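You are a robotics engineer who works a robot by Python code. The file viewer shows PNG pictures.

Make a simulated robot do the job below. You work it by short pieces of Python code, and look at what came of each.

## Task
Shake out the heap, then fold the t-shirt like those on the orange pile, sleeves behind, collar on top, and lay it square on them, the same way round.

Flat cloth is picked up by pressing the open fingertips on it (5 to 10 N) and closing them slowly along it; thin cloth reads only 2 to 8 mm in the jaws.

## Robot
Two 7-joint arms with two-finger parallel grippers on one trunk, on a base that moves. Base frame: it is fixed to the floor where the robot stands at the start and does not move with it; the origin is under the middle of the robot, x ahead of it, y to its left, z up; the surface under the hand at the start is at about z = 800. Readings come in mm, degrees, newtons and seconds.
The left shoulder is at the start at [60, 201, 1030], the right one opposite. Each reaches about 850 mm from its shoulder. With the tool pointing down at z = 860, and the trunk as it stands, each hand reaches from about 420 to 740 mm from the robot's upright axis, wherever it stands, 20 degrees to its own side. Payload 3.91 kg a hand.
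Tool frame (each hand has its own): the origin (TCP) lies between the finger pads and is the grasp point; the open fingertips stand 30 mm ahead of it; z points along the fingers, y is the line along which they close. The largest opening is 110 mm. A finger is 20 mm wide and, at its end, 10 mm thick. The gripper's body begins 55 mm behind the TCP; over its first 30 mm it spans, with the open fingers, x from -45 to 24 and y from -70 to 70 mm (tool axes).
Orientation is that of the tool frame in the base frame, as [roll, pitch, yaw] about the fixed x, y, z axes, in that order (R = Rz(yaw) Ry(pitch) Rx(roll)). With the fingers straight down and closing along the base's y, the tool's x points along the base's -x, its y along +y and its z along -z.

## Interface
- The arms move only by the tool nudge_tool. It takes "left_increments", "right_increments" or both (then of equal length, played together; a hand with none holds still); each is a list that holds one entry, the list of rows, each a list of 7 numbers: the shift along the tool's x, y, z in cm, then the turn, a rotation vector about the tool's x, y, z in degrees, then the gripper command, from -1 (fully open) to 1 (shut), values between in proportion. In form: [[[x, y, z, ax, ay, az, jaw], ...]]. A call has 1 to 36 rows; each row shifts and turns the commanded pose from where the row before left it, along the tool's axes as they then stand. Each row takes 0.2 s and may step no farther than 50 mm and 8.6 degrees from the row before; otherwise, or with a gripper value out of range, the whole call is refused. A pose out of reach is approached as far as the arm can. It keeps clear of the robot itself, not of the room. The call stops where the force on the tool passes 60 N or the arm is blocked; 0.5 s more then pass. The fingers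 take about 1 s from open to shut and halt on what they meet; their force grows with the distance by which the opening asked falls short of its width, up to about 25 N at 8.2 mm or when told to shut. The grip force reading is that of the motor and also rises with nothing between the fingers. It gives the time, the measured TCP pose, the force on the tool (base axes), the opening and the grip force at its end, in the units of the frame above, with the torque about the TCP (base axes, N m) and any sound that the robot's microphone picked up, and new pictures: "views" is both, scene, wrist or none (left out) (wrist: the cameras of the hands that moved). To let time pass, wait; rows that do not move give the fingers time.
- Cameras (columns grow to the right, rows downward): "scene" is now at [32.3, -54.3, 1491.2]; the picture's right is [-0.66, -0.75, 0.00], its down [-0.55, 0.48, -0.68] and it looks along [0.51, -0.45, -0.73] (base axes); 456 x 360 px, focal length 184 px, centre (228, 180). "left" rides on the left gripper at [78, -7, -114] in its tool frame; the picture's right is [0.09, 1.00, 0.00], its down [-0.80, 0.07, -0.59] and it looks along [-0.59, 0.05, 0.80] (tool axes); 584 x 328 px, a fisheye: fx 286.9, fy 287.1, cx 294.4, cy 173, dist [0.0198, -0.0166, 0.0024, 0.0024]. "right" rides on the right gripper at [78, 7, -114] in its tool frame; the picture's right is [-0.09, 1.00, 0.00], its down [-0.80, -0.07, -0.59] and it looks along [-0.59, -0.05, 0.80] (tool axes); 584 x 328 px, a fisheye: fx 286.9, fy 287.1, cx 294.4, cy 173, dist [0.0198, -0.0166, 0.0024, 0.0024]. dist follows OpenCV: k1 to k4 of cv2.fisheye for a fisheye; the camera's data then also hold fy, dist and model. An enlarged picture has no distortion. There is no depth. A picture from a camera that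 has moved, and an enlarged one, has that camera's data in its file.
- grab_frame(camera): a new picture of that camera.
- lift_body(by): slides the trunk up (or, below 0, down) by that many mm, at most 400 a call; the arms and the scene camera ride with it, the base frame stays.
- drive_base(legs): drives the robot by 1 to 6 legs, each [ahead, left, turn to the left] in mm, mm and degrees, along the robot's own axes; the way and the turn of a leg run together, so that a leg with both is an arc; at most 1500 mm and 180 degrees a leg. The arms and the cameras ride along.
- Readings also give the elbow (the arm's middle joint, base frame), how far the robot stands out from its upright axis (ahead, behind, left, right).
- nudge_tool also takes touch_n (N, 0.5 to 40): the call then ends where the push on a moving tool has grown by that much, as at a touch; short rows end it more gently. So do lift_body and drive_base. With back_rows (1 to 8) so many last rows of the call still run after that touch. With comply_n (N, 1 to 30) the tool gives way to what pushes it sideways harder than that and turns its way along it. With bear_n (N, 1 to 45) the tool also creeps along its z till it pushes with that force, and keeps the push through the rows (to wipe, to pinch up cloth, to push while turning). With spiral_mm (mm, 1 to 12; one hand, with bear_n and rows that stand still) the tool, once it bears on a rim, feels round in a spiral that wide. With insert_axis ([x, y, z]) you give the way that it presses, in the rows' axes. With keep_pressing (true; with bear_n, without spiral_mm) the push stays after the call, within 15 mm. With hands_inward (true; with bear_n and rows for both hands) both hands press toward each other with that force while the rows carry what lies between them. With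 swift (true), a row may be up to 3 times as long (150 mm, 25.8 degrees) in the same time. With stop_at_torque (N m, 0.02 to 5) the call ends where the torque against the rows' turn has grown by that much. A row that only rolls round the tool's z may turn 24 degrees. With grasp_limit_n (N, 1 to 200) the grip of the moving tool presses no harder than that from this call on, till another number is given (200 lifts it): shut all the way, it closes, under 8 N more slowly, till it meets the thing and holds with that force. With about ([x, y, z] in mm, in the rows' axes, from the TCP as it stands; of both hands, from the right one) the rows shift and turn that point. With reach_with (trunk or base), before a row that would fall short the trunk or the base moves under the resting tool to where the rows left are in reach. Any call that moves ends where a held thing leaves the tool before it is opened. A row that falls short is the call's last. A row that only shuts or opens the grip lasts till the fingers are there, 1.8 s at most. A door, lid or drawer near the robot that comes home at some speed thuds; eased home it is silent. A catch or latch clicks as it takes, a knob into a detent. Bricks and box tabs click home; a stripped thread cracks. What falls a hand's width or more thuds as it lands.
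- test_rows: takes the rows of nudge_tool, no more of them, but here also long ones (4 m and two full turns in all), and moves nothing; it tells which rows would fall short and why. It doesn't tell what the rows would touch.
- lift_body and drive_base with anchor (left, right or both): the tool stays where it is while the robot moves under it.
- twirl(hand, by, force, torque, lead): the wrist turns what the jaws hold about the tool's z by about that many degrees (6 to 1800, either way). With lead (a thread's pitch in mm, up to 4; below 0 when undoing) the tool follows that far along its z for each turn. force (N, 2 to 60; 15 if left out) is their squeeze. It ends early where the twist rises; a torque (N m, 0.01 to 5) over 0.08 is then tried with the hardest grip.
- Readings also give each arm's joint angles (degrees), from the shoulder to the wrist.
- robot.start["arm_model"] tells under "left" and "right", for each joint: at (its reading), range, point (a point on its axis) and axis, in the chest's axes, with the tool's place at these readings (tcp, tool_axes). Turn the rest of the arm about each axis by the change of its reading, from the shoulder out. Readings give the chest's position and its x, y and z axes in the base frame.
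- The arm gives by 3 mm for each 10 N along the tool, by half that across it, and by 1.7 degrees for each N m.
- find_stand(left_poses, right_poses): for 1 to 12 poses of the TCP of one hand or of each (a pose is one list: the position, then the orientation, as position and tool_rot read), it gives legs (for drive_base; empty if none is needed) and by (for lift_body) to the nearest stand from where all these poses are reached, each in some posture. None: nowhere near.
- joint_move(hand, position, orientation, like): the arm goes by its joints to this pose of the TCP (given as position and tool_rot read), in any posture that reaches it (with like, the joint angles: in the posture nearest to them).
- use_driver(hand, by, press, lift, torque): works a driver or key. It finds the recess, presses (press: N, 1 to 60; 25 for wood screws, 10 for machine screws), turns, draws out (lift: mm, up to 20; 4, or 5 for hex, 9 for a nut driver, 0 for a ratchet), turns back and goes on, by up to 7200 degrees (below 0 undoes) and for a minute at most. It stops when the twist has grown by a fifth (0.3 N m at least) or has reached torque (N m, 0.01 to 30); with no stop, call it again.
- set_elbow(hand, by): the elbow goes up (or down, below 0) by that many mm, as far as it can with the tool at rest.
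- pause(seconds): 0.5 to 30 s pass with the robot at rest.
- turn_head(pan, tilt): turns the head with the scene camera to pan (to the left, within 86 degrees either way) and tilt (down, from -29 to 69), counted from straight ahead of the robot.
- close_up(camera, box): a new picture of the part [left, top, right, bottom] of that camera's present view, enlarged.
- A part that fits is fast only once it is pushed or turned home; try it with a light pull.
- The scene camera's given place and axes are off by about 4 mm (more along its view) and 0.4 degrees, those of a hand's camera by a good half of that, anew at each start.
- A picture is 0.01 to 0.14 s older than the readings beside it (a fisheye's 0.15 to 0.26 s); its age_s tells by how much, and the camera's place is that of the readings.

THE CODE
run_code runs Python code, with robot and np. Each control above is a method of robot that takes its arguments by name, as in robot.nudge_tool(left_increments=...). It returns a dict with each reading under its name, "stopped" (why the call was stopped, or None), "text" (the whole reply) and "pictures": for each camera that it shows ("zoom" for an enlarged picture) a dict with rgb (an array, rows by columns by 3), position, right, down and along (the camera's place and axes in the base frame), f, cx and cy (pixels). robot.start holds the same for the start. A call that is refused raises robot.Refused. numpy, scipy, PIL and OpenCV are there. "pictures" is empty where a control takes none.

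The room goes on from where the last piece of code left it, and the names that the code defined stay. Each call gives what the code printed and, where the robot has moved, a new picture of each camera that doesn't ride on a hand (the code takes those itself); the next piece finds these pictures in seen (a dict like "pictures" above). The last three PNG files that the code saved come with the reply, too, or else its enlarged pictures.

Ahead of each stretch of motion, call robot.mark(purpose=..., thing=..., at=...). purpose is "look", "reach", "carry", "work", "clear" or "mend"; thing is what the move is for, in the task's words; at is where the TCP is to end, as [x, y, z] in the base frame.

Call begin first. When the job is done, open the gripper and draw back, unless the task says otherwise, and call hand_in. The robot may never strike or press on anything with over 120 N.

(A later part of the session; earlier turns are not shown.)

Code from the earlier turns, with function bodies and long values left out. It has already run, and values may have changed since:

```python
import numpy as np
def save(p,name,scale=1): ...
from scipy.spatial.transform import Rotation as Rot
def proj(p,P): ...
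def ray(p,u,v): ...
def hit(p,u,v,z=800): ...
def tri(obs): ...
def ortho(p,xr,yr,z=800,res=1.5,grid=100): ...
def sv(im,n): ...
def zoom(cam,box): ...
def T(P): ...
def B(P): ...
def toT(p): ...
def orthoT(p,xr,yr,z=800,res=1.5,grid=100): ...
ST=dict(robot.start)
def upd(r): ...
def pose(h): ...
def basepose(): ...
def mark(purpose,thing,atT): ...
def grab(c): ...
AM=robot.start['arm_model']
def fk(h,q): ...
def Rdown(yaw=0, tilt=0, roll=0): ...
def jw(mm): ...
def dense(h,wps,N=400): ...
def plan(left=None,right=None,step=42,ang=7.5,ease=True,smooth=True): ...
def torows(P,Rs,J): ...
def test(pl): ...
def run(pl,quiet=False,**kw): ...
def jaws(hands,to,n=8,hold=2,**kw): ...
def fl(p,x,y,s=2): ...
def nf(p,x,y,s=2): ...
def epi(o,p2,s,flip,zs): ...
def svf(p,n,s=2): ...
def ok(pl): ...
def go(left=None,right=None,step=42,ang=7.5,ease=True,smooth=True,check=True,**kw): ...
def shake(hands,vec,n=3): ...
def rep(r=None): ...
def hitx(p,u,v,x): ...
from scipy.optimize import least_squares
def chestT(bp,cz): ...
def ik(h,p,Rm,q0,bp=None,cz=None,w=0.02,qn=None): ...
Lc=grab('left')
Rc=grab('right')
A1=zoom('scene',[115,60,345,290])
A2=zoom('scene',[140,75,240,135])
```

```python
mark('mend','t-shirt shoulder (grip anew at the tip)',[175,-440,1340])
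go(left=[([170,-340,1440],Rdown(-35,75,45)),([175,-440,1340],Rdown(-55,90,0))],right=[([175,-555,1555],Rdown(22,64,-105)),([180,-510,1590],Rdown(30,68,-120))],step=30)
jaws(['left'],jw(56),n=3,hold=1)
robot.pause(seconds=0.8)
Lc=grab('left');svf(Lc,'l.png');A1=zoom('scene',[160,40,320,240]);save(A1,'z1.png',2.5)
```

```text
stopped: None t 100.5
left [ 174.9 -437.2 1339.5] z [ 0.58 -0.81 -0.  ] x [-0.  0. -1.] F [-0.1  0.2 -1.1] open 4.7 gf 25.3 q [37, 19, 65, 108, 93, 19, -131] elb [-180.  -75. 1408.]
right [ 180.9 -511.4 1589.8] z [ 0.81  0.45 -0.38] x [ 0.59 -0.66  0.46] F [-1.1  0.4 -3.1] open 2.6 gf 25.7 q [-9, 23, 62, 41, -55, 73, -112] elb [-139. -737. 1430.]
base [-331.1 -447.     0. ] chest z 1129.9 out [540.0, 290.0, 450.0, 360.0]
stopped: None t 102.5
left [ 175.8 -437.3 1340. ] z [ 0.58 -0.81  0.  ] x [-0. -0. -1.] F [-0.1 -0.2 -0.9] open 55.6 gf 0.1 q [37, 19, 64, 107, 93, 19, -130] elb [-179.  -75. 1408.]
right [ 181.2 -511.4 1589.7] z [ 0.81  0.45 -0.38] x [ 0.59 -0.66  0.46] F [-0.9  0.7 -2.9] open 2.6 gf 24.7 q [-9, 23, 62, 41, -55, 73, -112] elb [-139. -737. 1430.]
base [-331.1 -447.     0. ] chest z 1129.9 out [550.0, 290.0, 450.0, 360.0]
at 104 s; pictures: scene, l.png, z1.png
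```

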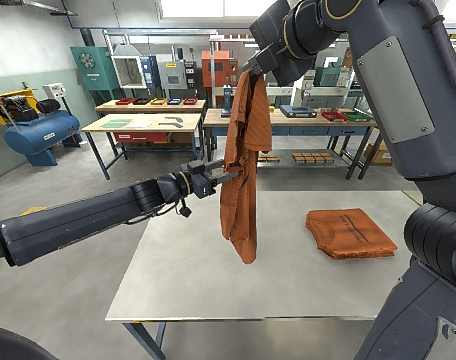

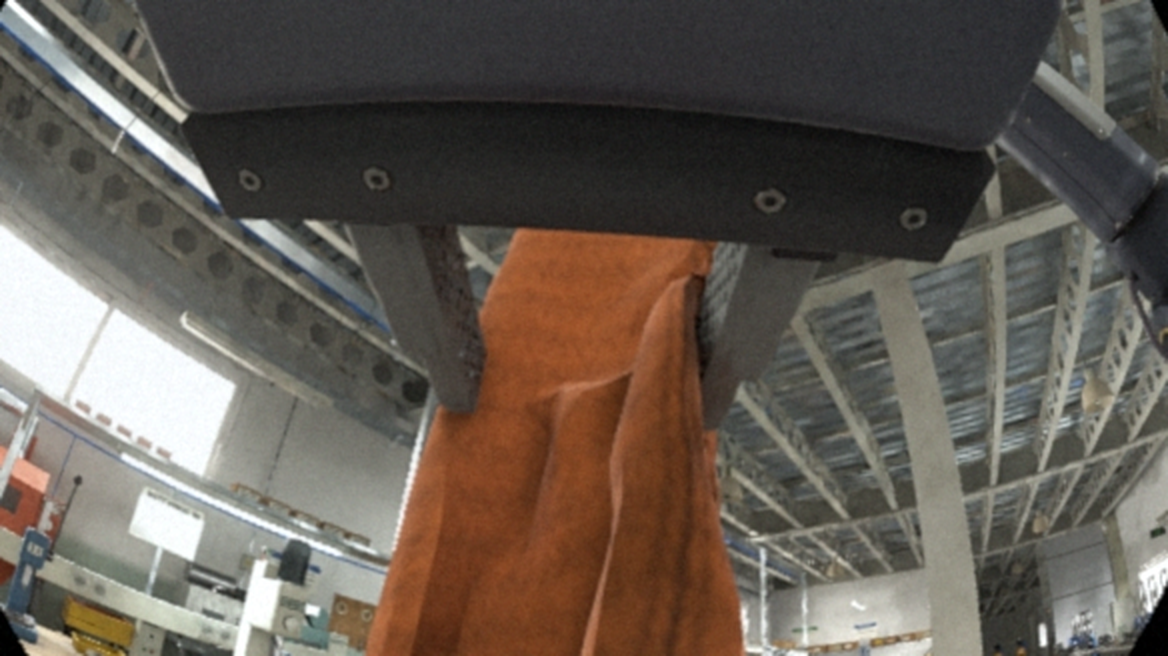

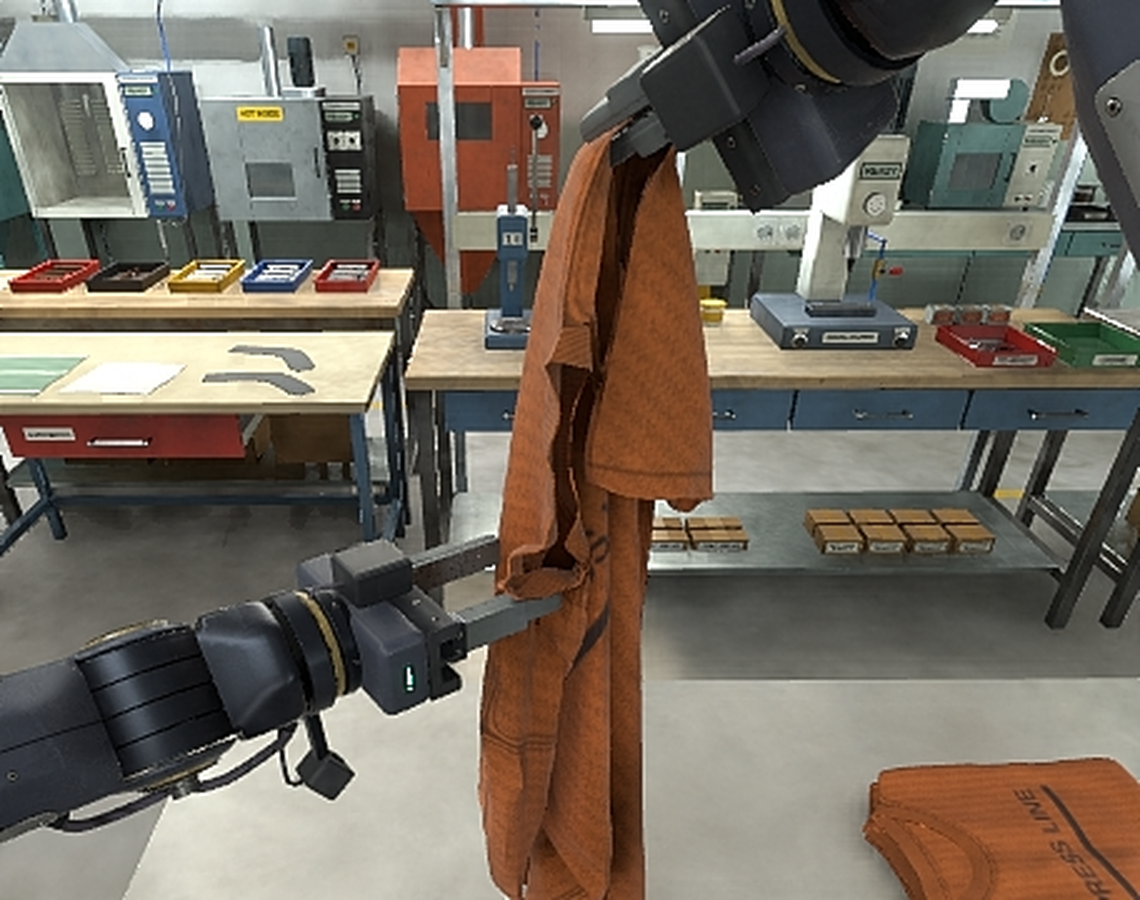

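```python
go(left=[([135,-385,1325],Rdown(-52,90,0),jw(56)),([115,-370,1265],Rdown(-50,90,0))],step=30)
robot.pause(seconds=1.0)
A3=zoom('left',[200,5,400,205]);svf(A3,'z3.png');A1=zoom('scene',[205,130,275,215]);save(A1,'z1.png',2.5)
```

```text
stopped: None t 105.3
left [ 115.1 -370.  1264.8] z [ 0.64 -0.77  0.  ] x [-0. -0. -1.] F [-0.1 -0.4 -1.2] open 55.6 gf 0.0 q [56, 3, 61, 128, 108, 43, -145] elb [-256. -116. 1442.]
right [ 181.1 -510.9 1589.9] z [ 0.81  0.45 -0.38] x [ 0.59 -0.66  0.46] F [-1.2  0.6 -2.9] open 2.6 gf 24.2 q [-9, 23, 61, 41, -55, 73, -112] elb [-138. -735. 1430.]
base [-331.1 -447.     0. ] chest z 1129.9 out [540.0, 290.0, 400.0, 360.0]
at 106 s; pictures: scene, z3.png, z1.png
```

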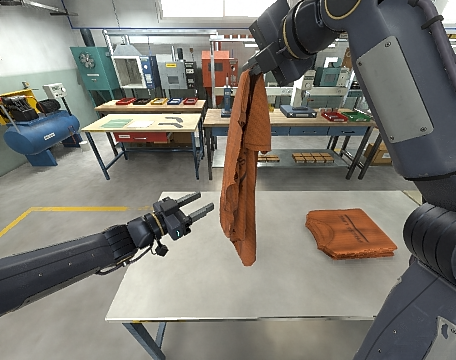

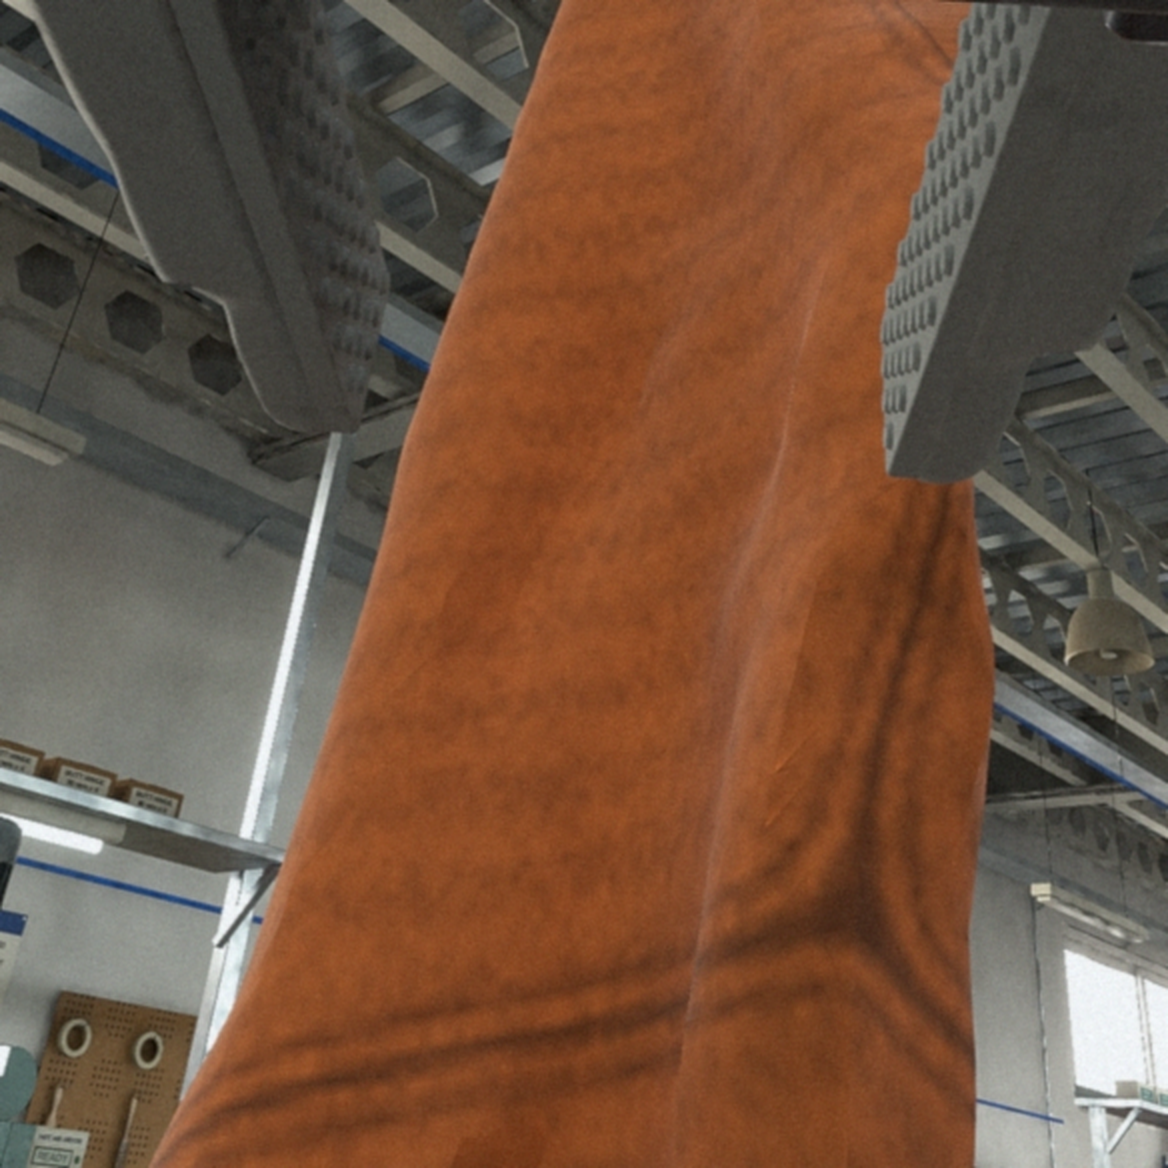

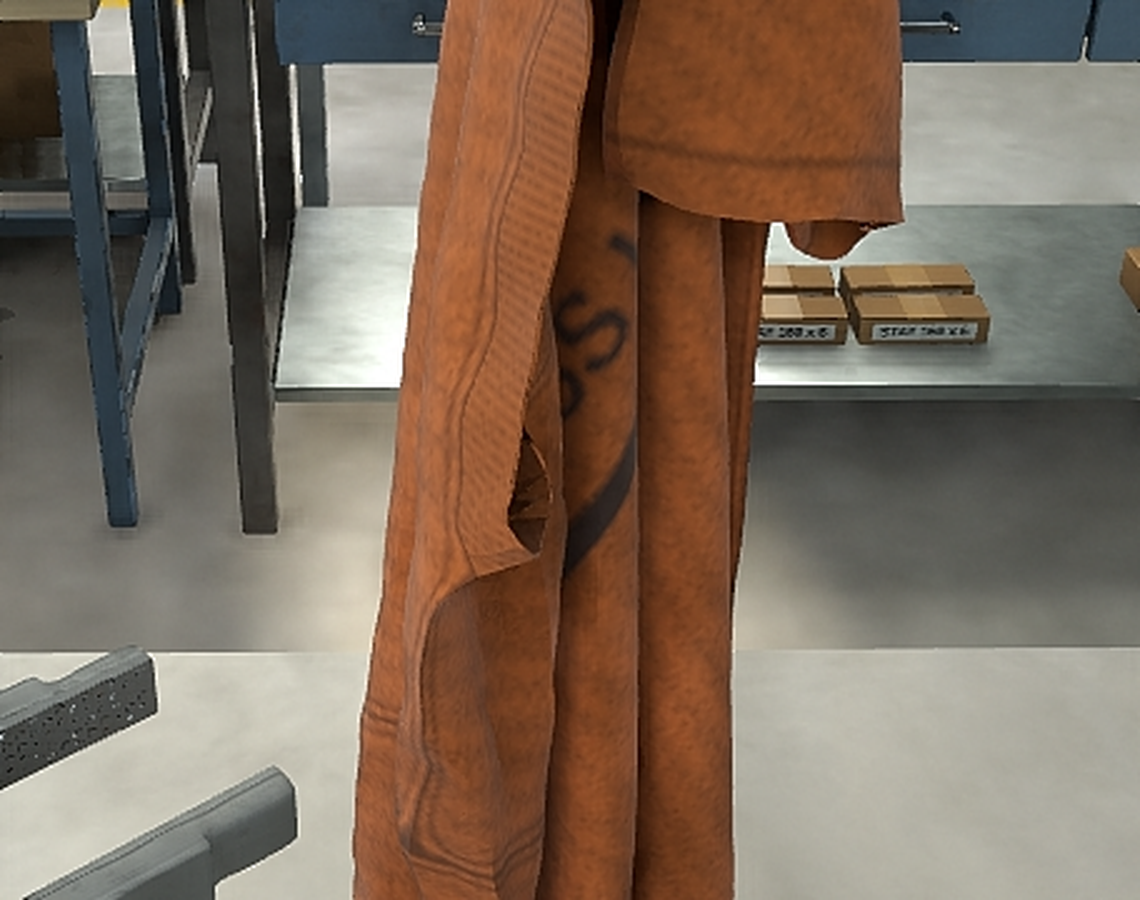

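```python
X,e=tri([fl(A3,860,925),nf(A1,405,845,2.5)]);print('tip',T(X).round(),e)
X,e=tri([fl(A3,235,1085),nf(A1,362,718,2.5)]);print('back armhole',T(X).round(),e)
X,e=tri([fl(A3,975,1060),nf(A1,480,880,2.5)]);print('front armhole',T(X).round(),e)
p,Rm=pose('left')
for dy in(-28,28):
  for dx in(-10,10):
    Xf=B(p+Rm@[dx,dy,30]);print(dx,dy,T(Xf).round(),(proj(A1,Xf)*2.5).round(),((584-proj(A3,Xf))*2).round())
for nm,x,y in[('seam',875,780),('seam',905,620),('back',700,965),('back',500,1025)]:
    print(nm);epi(fl(A3,x,y),A1,2.5,False,range(215,290,15))
```

```text
tip [ 133. -438. 1218.] [1.3, 1.3]
back armhole [ 215. -422. 1197.] [0.9, 0.9]
front armhole [ 130. -459. 1207.] [0.9, 0.9]
-10 -28 [ 113. -411. 1275.] [298. 745.] [869. 323.]
10 -28 [ 113. -411. 1255.] [302. 802.] [872. 482.]
-10 28 [ 156. -375. 1275.] [178. 641.] [397. 288.]
10 28 [ 156. -375. 1255.] [183. 697.] [364. 441.]
seam
215 [ 145. -465. 1239.] [500. 762.]
230 [ 153. -477. 1243.] [543. 735.]
245 [ 160. -489. 1247.] [586. 708.]
260 [ 168. -502. 1250.] [628. 681.]
275 [ 175. -514. 1254.] [670. 655.]
seam
215 [ 138. -462. 1260.] [492. 724.]
230 [ 145. -474. 1265.] [536. 693.]
245 [ 152. -486. 1270.] [580. 663.]
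260 [ 159. -499. 1275.] [623. 633.]
275 [ 166. -511. 1280.] [666. 603.]
back
215 [ 167. -455. 1216.] [466. 773.]
230 [ 176. -467. 1218.] [504. 748.]
245 [ 185. -479. 1220.] [542. 723.]
260 [ 194. -491. 1222.] [580. 699.]
275 [ 203. -503. 1224.] [616. 675.]
back
215 [ 187. -439. 1207.] [413. 751.]
230 [ 197. -450. 1208.] [448. 726.]
245 [ 208. -461. 1209.] [481. 701.]
260 [ 218. -471. 1211.] [514. 677.]
275 [ 229. -482. 1212.] [546. 653.]
at 106 s; pictures: none, as the robot has not moved
```

```python
Rl=Rdown(-22,90,0)
go(left=[([80,-425,1248],Rl,jw(56)),([129,-449,1243],Rl)],step=24)
Lc=grab('left');svf(Lc,'l.png');A1=zoom('scene',[205,150,275,225]);save(A1,'z1.png',2.5)
```

```text
NOT OK left hand would fall short: row 5, 6, 7, 8 (row 5: the arm would meet the robot's body; short by 8.0 mm and 4.0 degrees; another posture of the arm reaches the last pose; with reach_with the robot looks for a place from which the rows are in reach)
Traceback (most recent call last):
  File "code42", line 3, in <module>
    go(left=[([80,-425,1248],Rl,jw(56)),([129,-449,1243],Rl)],step=24)
    ~~^^^^^^^^^^^^^^^^^^^^^^^^^^^^^^^^^^^^^^^^^^^^^^^^^^^^^^^^^^^^^^^^
  File "code18", line 12, in go
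    if check and not ok(pl): raise RuntimeError('plan short')
                             ^^^^^^^^^^^^^^^^^^^^^^^^^^^^^^^^
RuntimeError: plan short
at 106 s; pictures: scene
```

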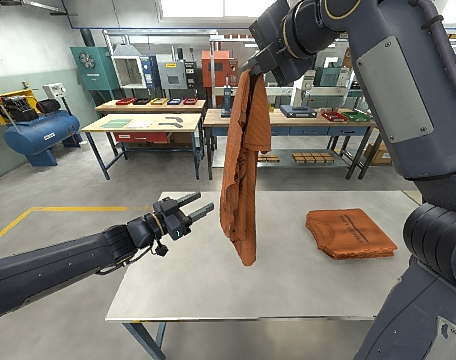

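```python
for yw in(-28,-33,-38):
    Rl=Rdown(yw,90,0);d=Rl[:,2];tp=np.array([155,-459,1243])-28*d
    print(yw,tp.round(),ok(plan(left=[(tp-35*d+[0,0,4],Rl,jw(58)),(tp,Rl)],step=24)))
```

```text
-28 [ 130. -446. 1243.] True
-33 [ 132. -444. 1243.] True
-38 [ 133. -442. 1243.] True
at 106 s; pictures: scene
```

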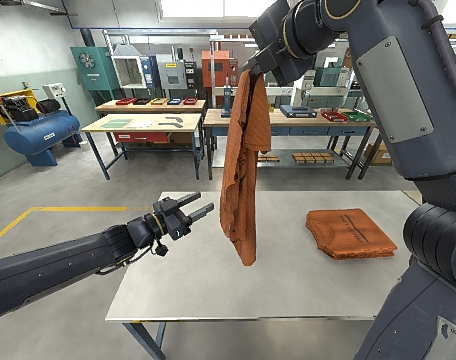

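```python
Rl=Rdown(-28,90,0);d=Rl[:,2];tp=np.array([155,-459,1243])-28*d
go(left=[(tp-35*d+[0,0,4],Rl,jw(58)),(tp,Rl)],step=24)
Lc=grab('left');svf(Lc,'l.png');A1=zoom('scene',[205,150,275,225]);save(A1,'z1.png',2.5)
```

```text
stopped: None t 111.4
left [ 130.3 -446.5 1242. ] z [ 0.88 -0.47 -0.  ] x [-0.  0. -1.] F [ 0.2 -0.7 -1.3] open 58.8 gf 0.0 q [-96, 43, -81, 132, 164, 51, -146] elb [-291. -375. 1442.]
right [ 180.8 -512.2 1589.9] z [ 0.8   0.46 -0.38] x [ 0.59 -0.66  0.46] F [-0.8  0.4 -2.9] open 2.6 gf 25.1 q [-9, 23, 62, 41, -54, 73, -113] elb [-138. -735. 1429.]
base [-331.1 -447.     0. ] chest z 1129.9 out [540.0, 290.0, 290.0, 360.0]
at 113 s; pictures: scene, l.png, z1.png
```

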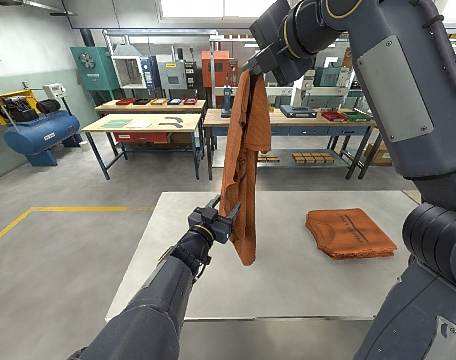

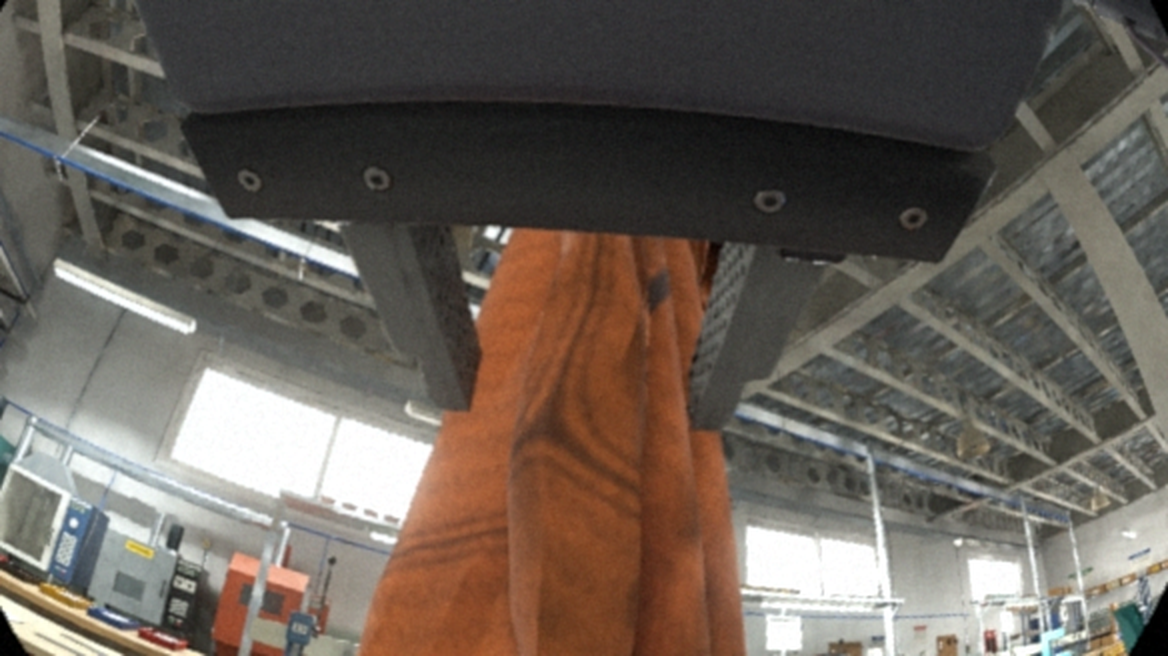

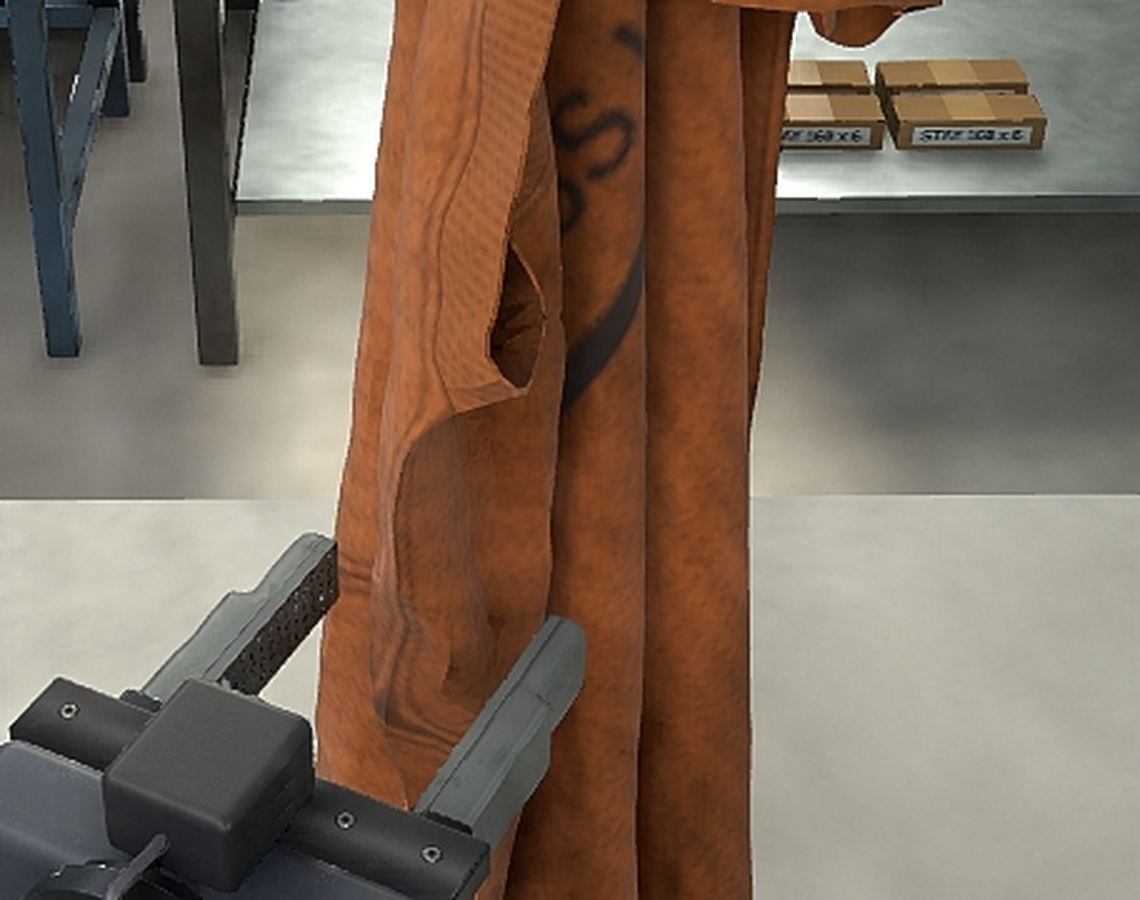

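```python
jaws(['left'],1,n=4,hold=2)
Lc=grab('left');svf(Lc,'l.png',1.5)
mark('work','spread the t-shirt by its shoulders',[170,-285,1510])
pl=plan(left=[([150,-380,1350],Rdown(-25,85,25)),([170,-290,1505],Rdown(-15,62,90))],right=[([176,-545,1565],Rdown(24,65,-108)),([170,-605,1510],Rdown(15,62,-90))],step=32)
print(ok(pl))
```

```text
stopped: None t 115.3
left [ 131.  -445.9 1242.4] z [ 0.88 -0.47 -0.  ] x [-0.  0. -1.] F [ 0.2 -0.8 -1.1] open 2.6 gf 25.2 q [-96, 42, -81, 132, 163, 50, -146] elb [-292. -373. 1442.]
right [ 181.1 -512.1 1589.9] z [ 0.8   0.46 -0.38] x [ 0.59 -0.66  0.46] F [-0.9  0.3 -2.9] open 2.6 gf 25.0 q [-9, 23, 62, 41, -54, 73, -113] elb [-137. -735. 1429.]
base [-331.1 -447.     0. ] chest z 1129.9 out [540.0, 290.0, 290.0, 360.0]
True
at 115 s; pictures: scene, l.png
```

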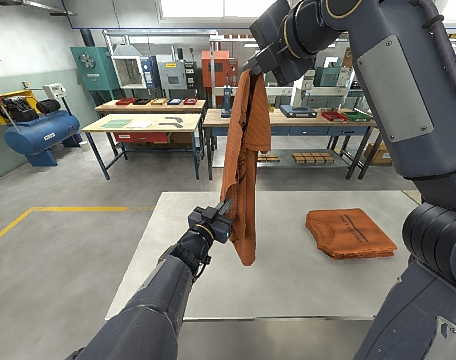

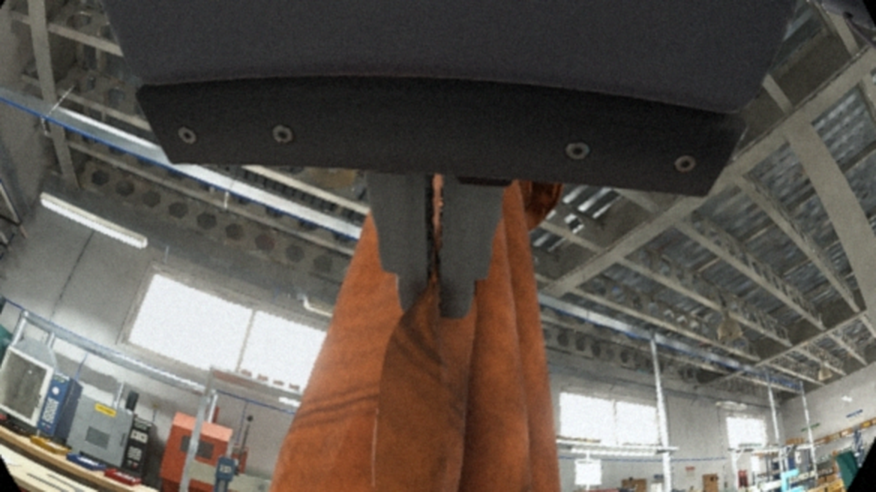

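```python
go(left=[([150,-370,1350],Rdown(-25,85,25)),([170,-270,1510],Rdown(-15,62,90))],right=[([176,-555,1565],Rdown(24,65,-108)),([170,-625,1510],Rdown(15,62,-90))],step=32)
mark('work','shake out the t-shirt',[170,-270,1510])
shake(['left','right'],[70,0,-50],n=2)
robot.pause(seconds=1.2)
A1=zoom('scene',[105,60,355,290]);save(A1,'z1.png',2.5)
```

```text
stopped: None t 118.8
left [ 169.9 -271.2 1510. ] z [ 0.85 -0.23 -0.47] x [ 0.26  0.97 -0.  ] F [ 0.5 -0.7 -2. ] open 2.6 gf 25.3 q [-91, 31, -114, 67, 44, 64, -122] elb [-270. -311. 1462.]
right [ 169.8 -625.  1510. ] z [ 0.85  0.22 -0.47] x [ 0.25 -0.97  0.  ] F [-0.2  0.7 -1.6] open 2.6 gf 24.8 q [24, 3, 56, 66, -30, 60, -83] elb [-254. -771. 1446.]
base [-331.1 -447.     0. ] chest z 1130.6 out [530.0, 290.0, 300.0, 400.0]
stopped: None t 121.8
left [ 170.3 -270.6 1510.4] z [ 0.85 -0.22 -0.47] x [0.25 0.97 0.  ] F [ 0.2 -0.9 -1.9] open 2.6 gf 25.1 q [-90, 31, -114, 66, 43, 64, -122] elb [-268. -310. 1462.]
right [ 170.9 -625.4 1509.4] z [ 0.85  0.22 -0.47] x [ 0.25 -0.97  0.  ] F [-0.4  0.8 -1.6] open 2.6 gf 25.8 q [28, 3, 61, 66, -31, 60, -82] elb [-251. -773. 1444.]
base [-331.1 -447.     0. ] chest z 1130.1 out [530.0, 290.0, 300.0, 400.0]
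at 124 s; pictures: scene, z1.png
```

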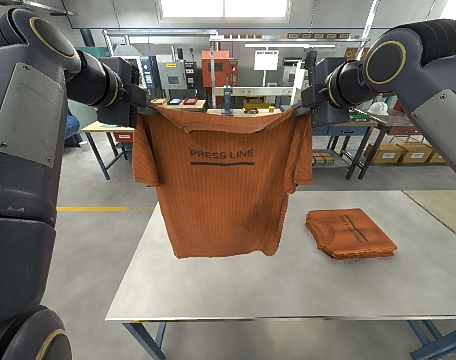

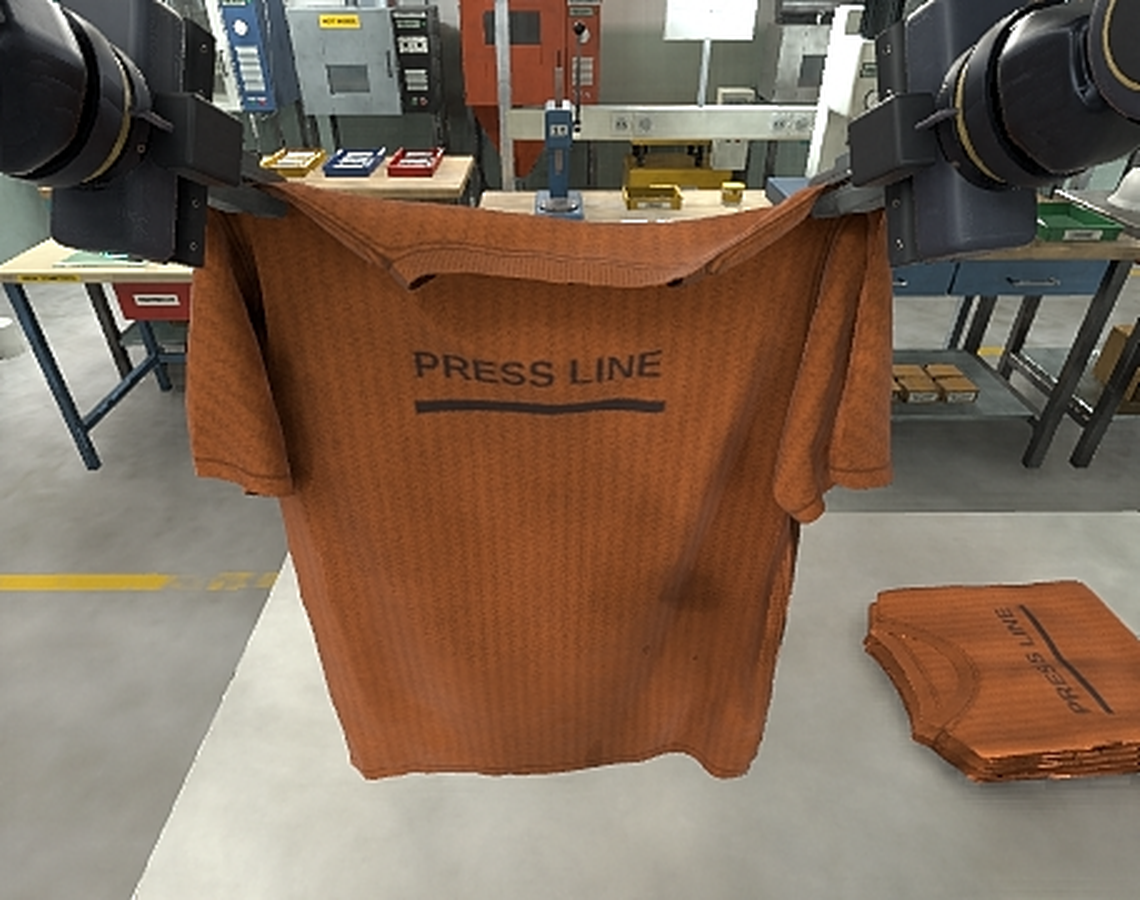

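```python
for nm,x,y in[('bar L',415,407),('bar R',664,406),('hem L',355,765),('hem R',757,765),('hem mid',540,770),('cuff R',890,485),('cuff L',197,475),('side R',800,525),('side L',283,500),('fingR',812,210),('fingL',288,210)]:
    print(nm,hitx(A1,x/2.5,y/2.5,205).round())
for psi,bx,by in[(45,-300,-260),(55,-300,-260),(65,-300,-270),(65,-300,-330)]:
  for Y,z,tl in((20,930,35),(-120,850,55)):
    for h,p,Rm,q0 in[('left',[78,Y,z],Rdown(78,tl,90),[0,30,0,80,0,60,0]),('right',[452,Y,z],Rdown(98,tl,-90),[0,30,0,60,0,60,-100])]:
        q,e,pts=ik(h,p,Rm,q0,bp=(bx,by,psi),cz=1030);print(psi,by,Y,h,q.round(),e.round(1),pts[3].round())
```

```text
bar L [ 205. -338. 1336.]
bar R [ 205. -526. 1336.]
hem L [ 205. -216.  872.]
hem R [ 205. -669.  869.]
hem mid [ 205. -424.  861.]
cuff R [ 205. -717. 1262.]
cuff L [ 205. -155. 1273.]
side R [ 205. -651. 1220.]
side L [ 205. -219. 1248.]
fingR [ 205. -609. 1481.]
fingL [ 205. -274. 1481.]
45 -260 20 left [-54.  54. -10.  90. -50.  57.  21.] 0.0 [-188.  -63. 1292.]
45 -260 20 right [  19.   71.   10.   14.    5.   78. -164.] 0.1 [ 192. -242. 1100.]
45 -260 -120 left [-79.  79. -15.  81. -49.  66.  44.] 0.0 [-155. -230. 1202.]
45 -260 -120 right [  59.   80.   81.   45.  -42.   69. -170.] 0.1 [ 208. -445.  990.]
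55 -260 20 left [-60.  60.  -8.  82. -47.  57.  16.] 0.0 [-202.  -80. 1277.]
55 -260 20 right [  34.   57.   13.   36.    5.   69. -167.] 0.0 [ 205. -255. 1152.]
55 -260 -120 left [-84.  82. -14.  75. -49.  66.  40.] 0.0 [-170. -238. 1190.]
55 -260 -120 right [  76.   77.   84.   53.  -40.   68. -170.] 0.1 [ 211. -449.  994.]
65 -270 20 left [-65.  65.  -7.  74. -45.  57.   9.] 0.0 [-213. -103. 1260.]
65 -270 20 right [  47.   49.   14.   44.    9.   66. -170.] 0.0 [ 207. -249. 1175.]
65 -270 -120 left [-89.  84. -13.  71. -50.  64.  36.] 0.0 [-182. -254. 1181.]
65 -270 -120 right [  91.   77.   89.   57.  -41.   69. -170.] 0.1 [ 209. -447.  992.]
65 -330 20 left [-59.  65.  -9.  72. -46.  54.   3.] 0.0 [-213. -133. 1255.]
65 -330 20 right [  40.   56.   12.   32.    7.   69. -164.] 0.0 [ 209. -263. 1145.]
65 -330 -120 left [-84.  82. -15.  76. -54.  58.  36.] 0.0 [-175. -283. 1190.]
65 -330 -120 right [  83.   73.   80.   55.  -34.   62. -170.] 0.1 [ 226. -469. 1012.]
at 124 s; pictures: none, as the robot has not moved
```

```python
def drive_to(x,y,h,**kw):
    bx,by,bh=basepose();th=np.radians(h-bh);d=Rot.from_euler('z',-bh,degrees=True).apply([x-bx,y-by,0])
    v=Rot.from_euler('z',-th/2).apply(d)/np.sinc(th/2/np.pi)
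    r=upd(robot.drive_base(legs=[[float(v[0]),float(v[1]),float(h-bh)]],**kw));rep(r);return r
mark('carry','t-shirt (lay it flat, face down)',[455,20,940])
drive_to(-310,-290,55)
pl=plan(left=[([-20,120,1300],Rdown(60,52,90)),([77,22,940],Rdown(78,32,90))],right=[([320,40,1300],Rdown(86,52,-90)),([453,22,940],Rdown(100,32,-90))],step=36)
P=pl['left'][0]-pl['right'][0];print(np.linalg.norm(P,axis=1).round());print(ok(pl))
```

```text
stopped: None t 127.0
left [-163.5  219.6 1510.5] z [ 0.67  0.57 -0.47] x [-0.65  0.76  0.01] F [ 0.8 -0.2 -1.8] open 2.6 gf 25.3 q [-90, 31, -114, 66, 43, 64, -122] elb [-385. -161. 1462.]
right [ 126.5   16.4 1509.7] z [ 0.31  0.83 -0.47] x [ 0.94 -0.35  0.  ] F [-0.8  0.2 -1.6] open 2.6 gf 25.1 q [28, 3, 61, 66, -31, 60, -82] elb [   4. -414. 1444.]
base [-304.2 -287.3   54.6] chest z 1130.1 out [530.0, 290.0, 300.0, 400.0]
[354. 352. 349. 347. 345. 345. 345. 346. 348. 350. 352. 355. 358. 360.
 363. 366. 369. 371. 373. 375. 376.]
True
at 128 s; pictures: scene
```

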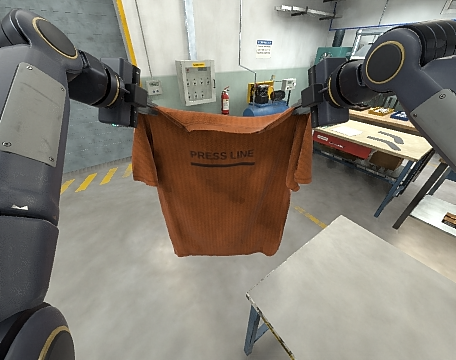

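```python
r=run(pl)
r=upd(robot.turn_head(pan=-30,tilt=55))
S=r['pictures']['scene'];save(S,'s.png',2.5)
Lc=grab('left');Rc=grab('right');sv(np.vstack([Lc['rgb'],Rc['rgb']]),'lr.png')
```

```text
stopped: None t 136.2
left [ 77.9  21.7 938.9] z [ 0.12  0.52 -0.85] x [-0.98  0.21 -0.01] F [ 2.8  0.  -1.2] open 2.6 gf 25.1 q [-72, 76, -38, 83, -11, 36, -6] elb [-162. -193. 1316.]
right [453.6  21.7 939.5] z [-0.09  0.52 -0.85] x [ 0.98  0.18 -0.  ] F [-2.9 -0.2 -1.4] open 2.6 gf 25.3 q [36, 74, 46, 23, -32, 71, -161] elb [ 219. -267. 1154.]
base [-304.2 -287.4   54.6] chest z 1130.2 out [720.0, 290.0, 290.0, 580.0]
at 138 s; pictures: scene, s.png, lr.png
```

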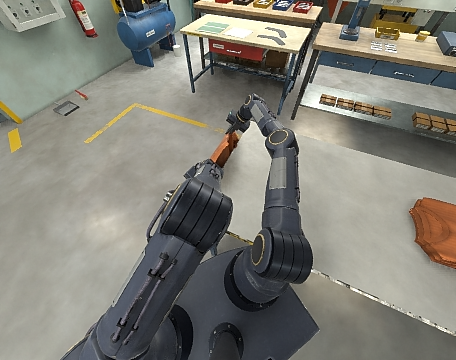

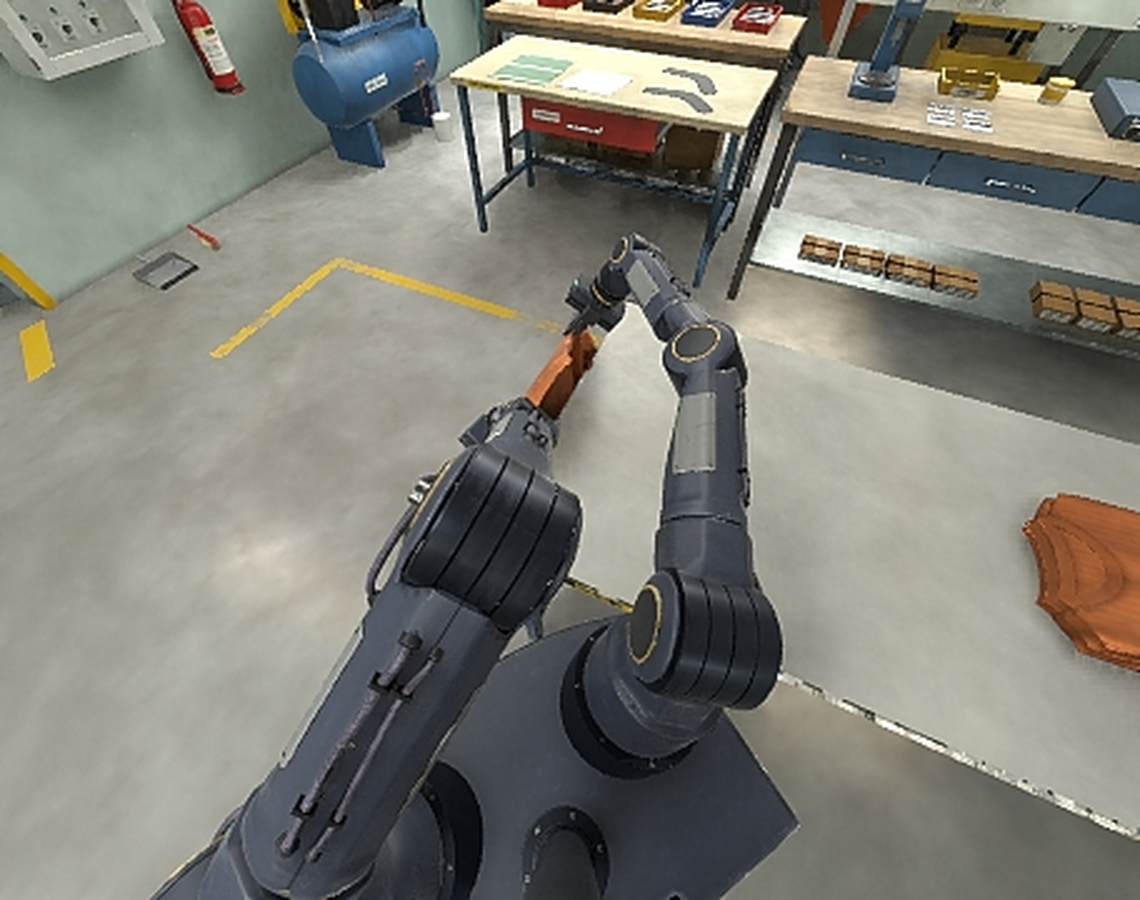

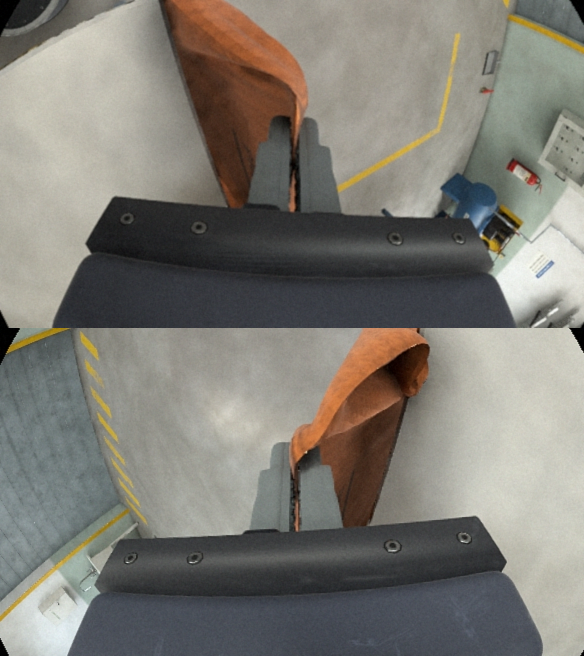

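```python
print(T(hit(S,800/2.5,825/2.5,979)))
mark('carry','t-shirt (lay it flat, face down)',[454,-680,835])
drive_to(-304,-850,54.6)
S=grab('scene');save(S,'s.png',2.5)
Lc=grab('left');Rc=grab('right');sv(np.vstack([Lc['rgb'],Rc['rgb']]),'lr.png')
```

```text
[-197.0519028  -513.42931799  979.        ]
stopped: None t 141.3
left [  79.1 -538.9  939.7] z [ 0.12  0.52 -0.85] x [-0.98  0.21 -0.01] F [ 2.2  0.1 -1. ] open 2.6 gf 24.9 q [-72, 76, -38, 83, -11, 36, -6] elb [-161. -752. 1316.]
right [ 455.2 -539.7  940.1] z [-0.09  0.52 -0.85] x [0.99 0.17 0.  ] F [-2.5 -0.1 -1.2] open 2.6 gf 25.0 q [36, 74, 46, 23, -32, 70, -161] elb [ 219. -828. 1154.]
base [-303.5 -847.9   54.8] chest z 1130.2 out [720.0, 290.0, 290.0, 580.0]
at 143 s; pictures: scene, s.png, lr.png
```

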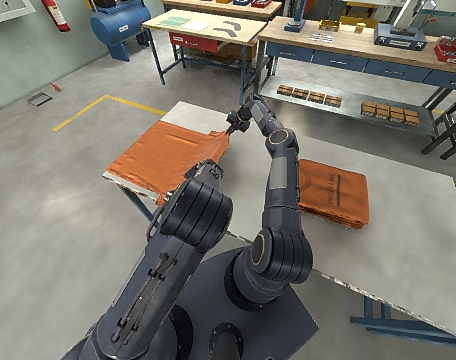

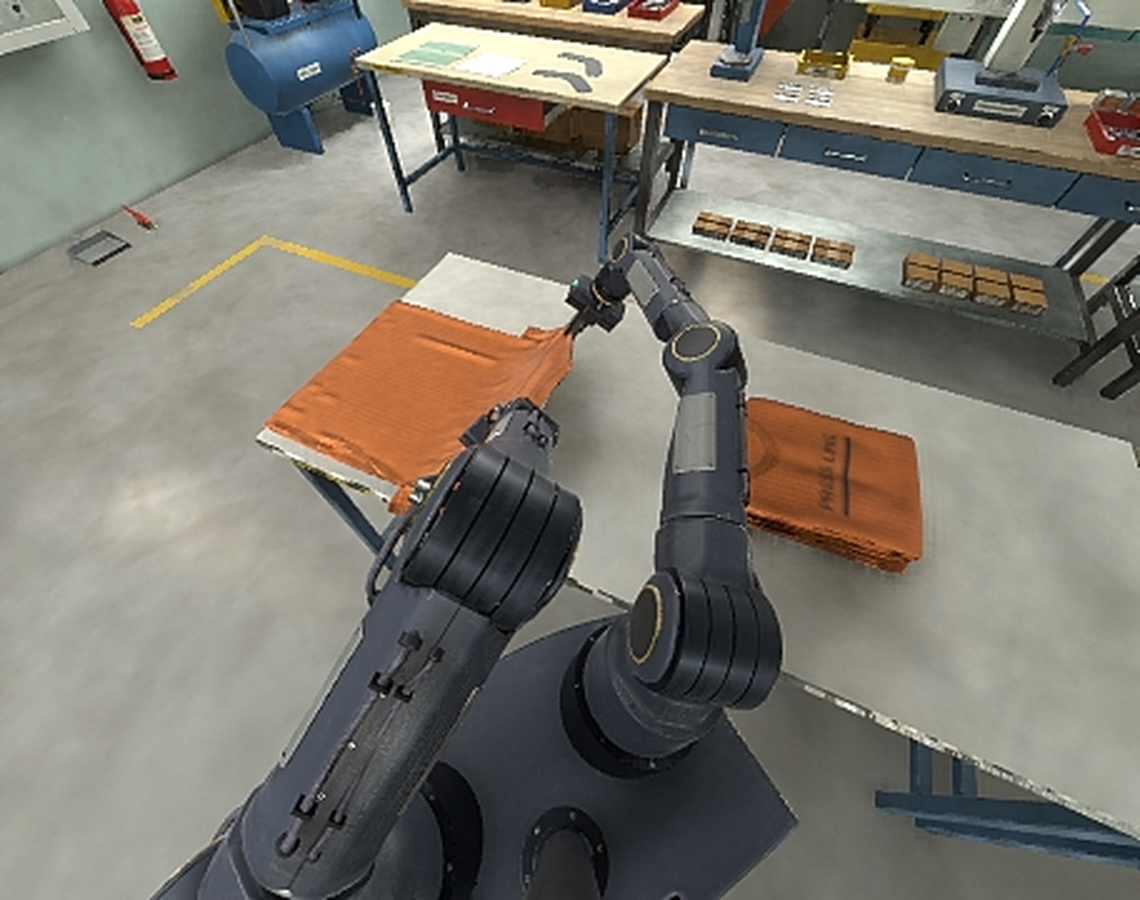

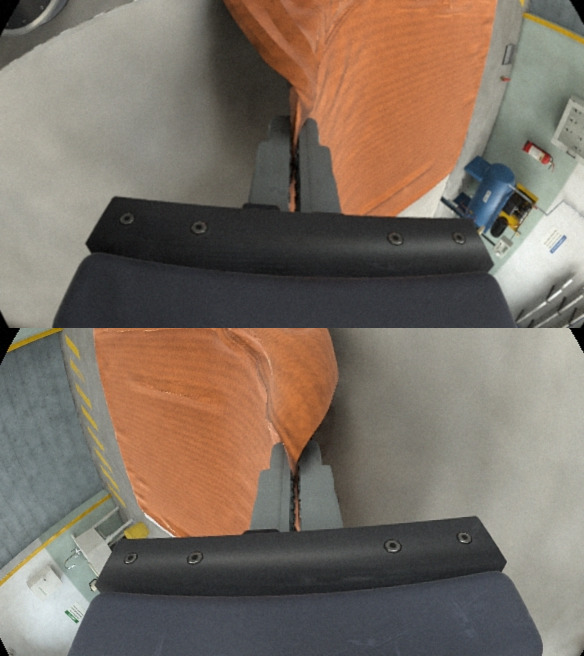

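```python
go(left=[([79,-705,915],Rdown(78,42,90))],right=[([455,-705,915],Rdown(100,42,-90))],step=30)
A1=zoom('scene',[100,110,300,230]);save(A1,'z1.png',2.5)
Lc=grab('left');Rc=grab('right');sv(np.vstack([Lc['rgb'],Rc['rgb']]),'lr.png')
```

```text
stopped: None t 145.2
left [  78.6 -704.6  915.1] z [ 0.14  0.65 -0.74] x [-0.98  0.21 -0.  ] F [ 2.5  0.4 -1.2] open 2.6 gf 25.1 q [-82, 81, -18, 77, -36, 54, 32] elb [-170. -816. 1292.]
right [ 453.7 -704.8  915.3] z [-0.11  0.66 -0.74] x [0.99 0.17 0.  ] F [-2.7 -0.4 -1.4] open 2.6 gf 24.5 q [68, 69, 63, 50, -33, 64, -172] elb [  219. -1005.  1143.]
base [-303.5 -847.8   54.8] chest z 1130.5 out [580.0, 290.0, 290.0, 700.0]
at 146 s; pictures: scene, z1.png, lr.png
```

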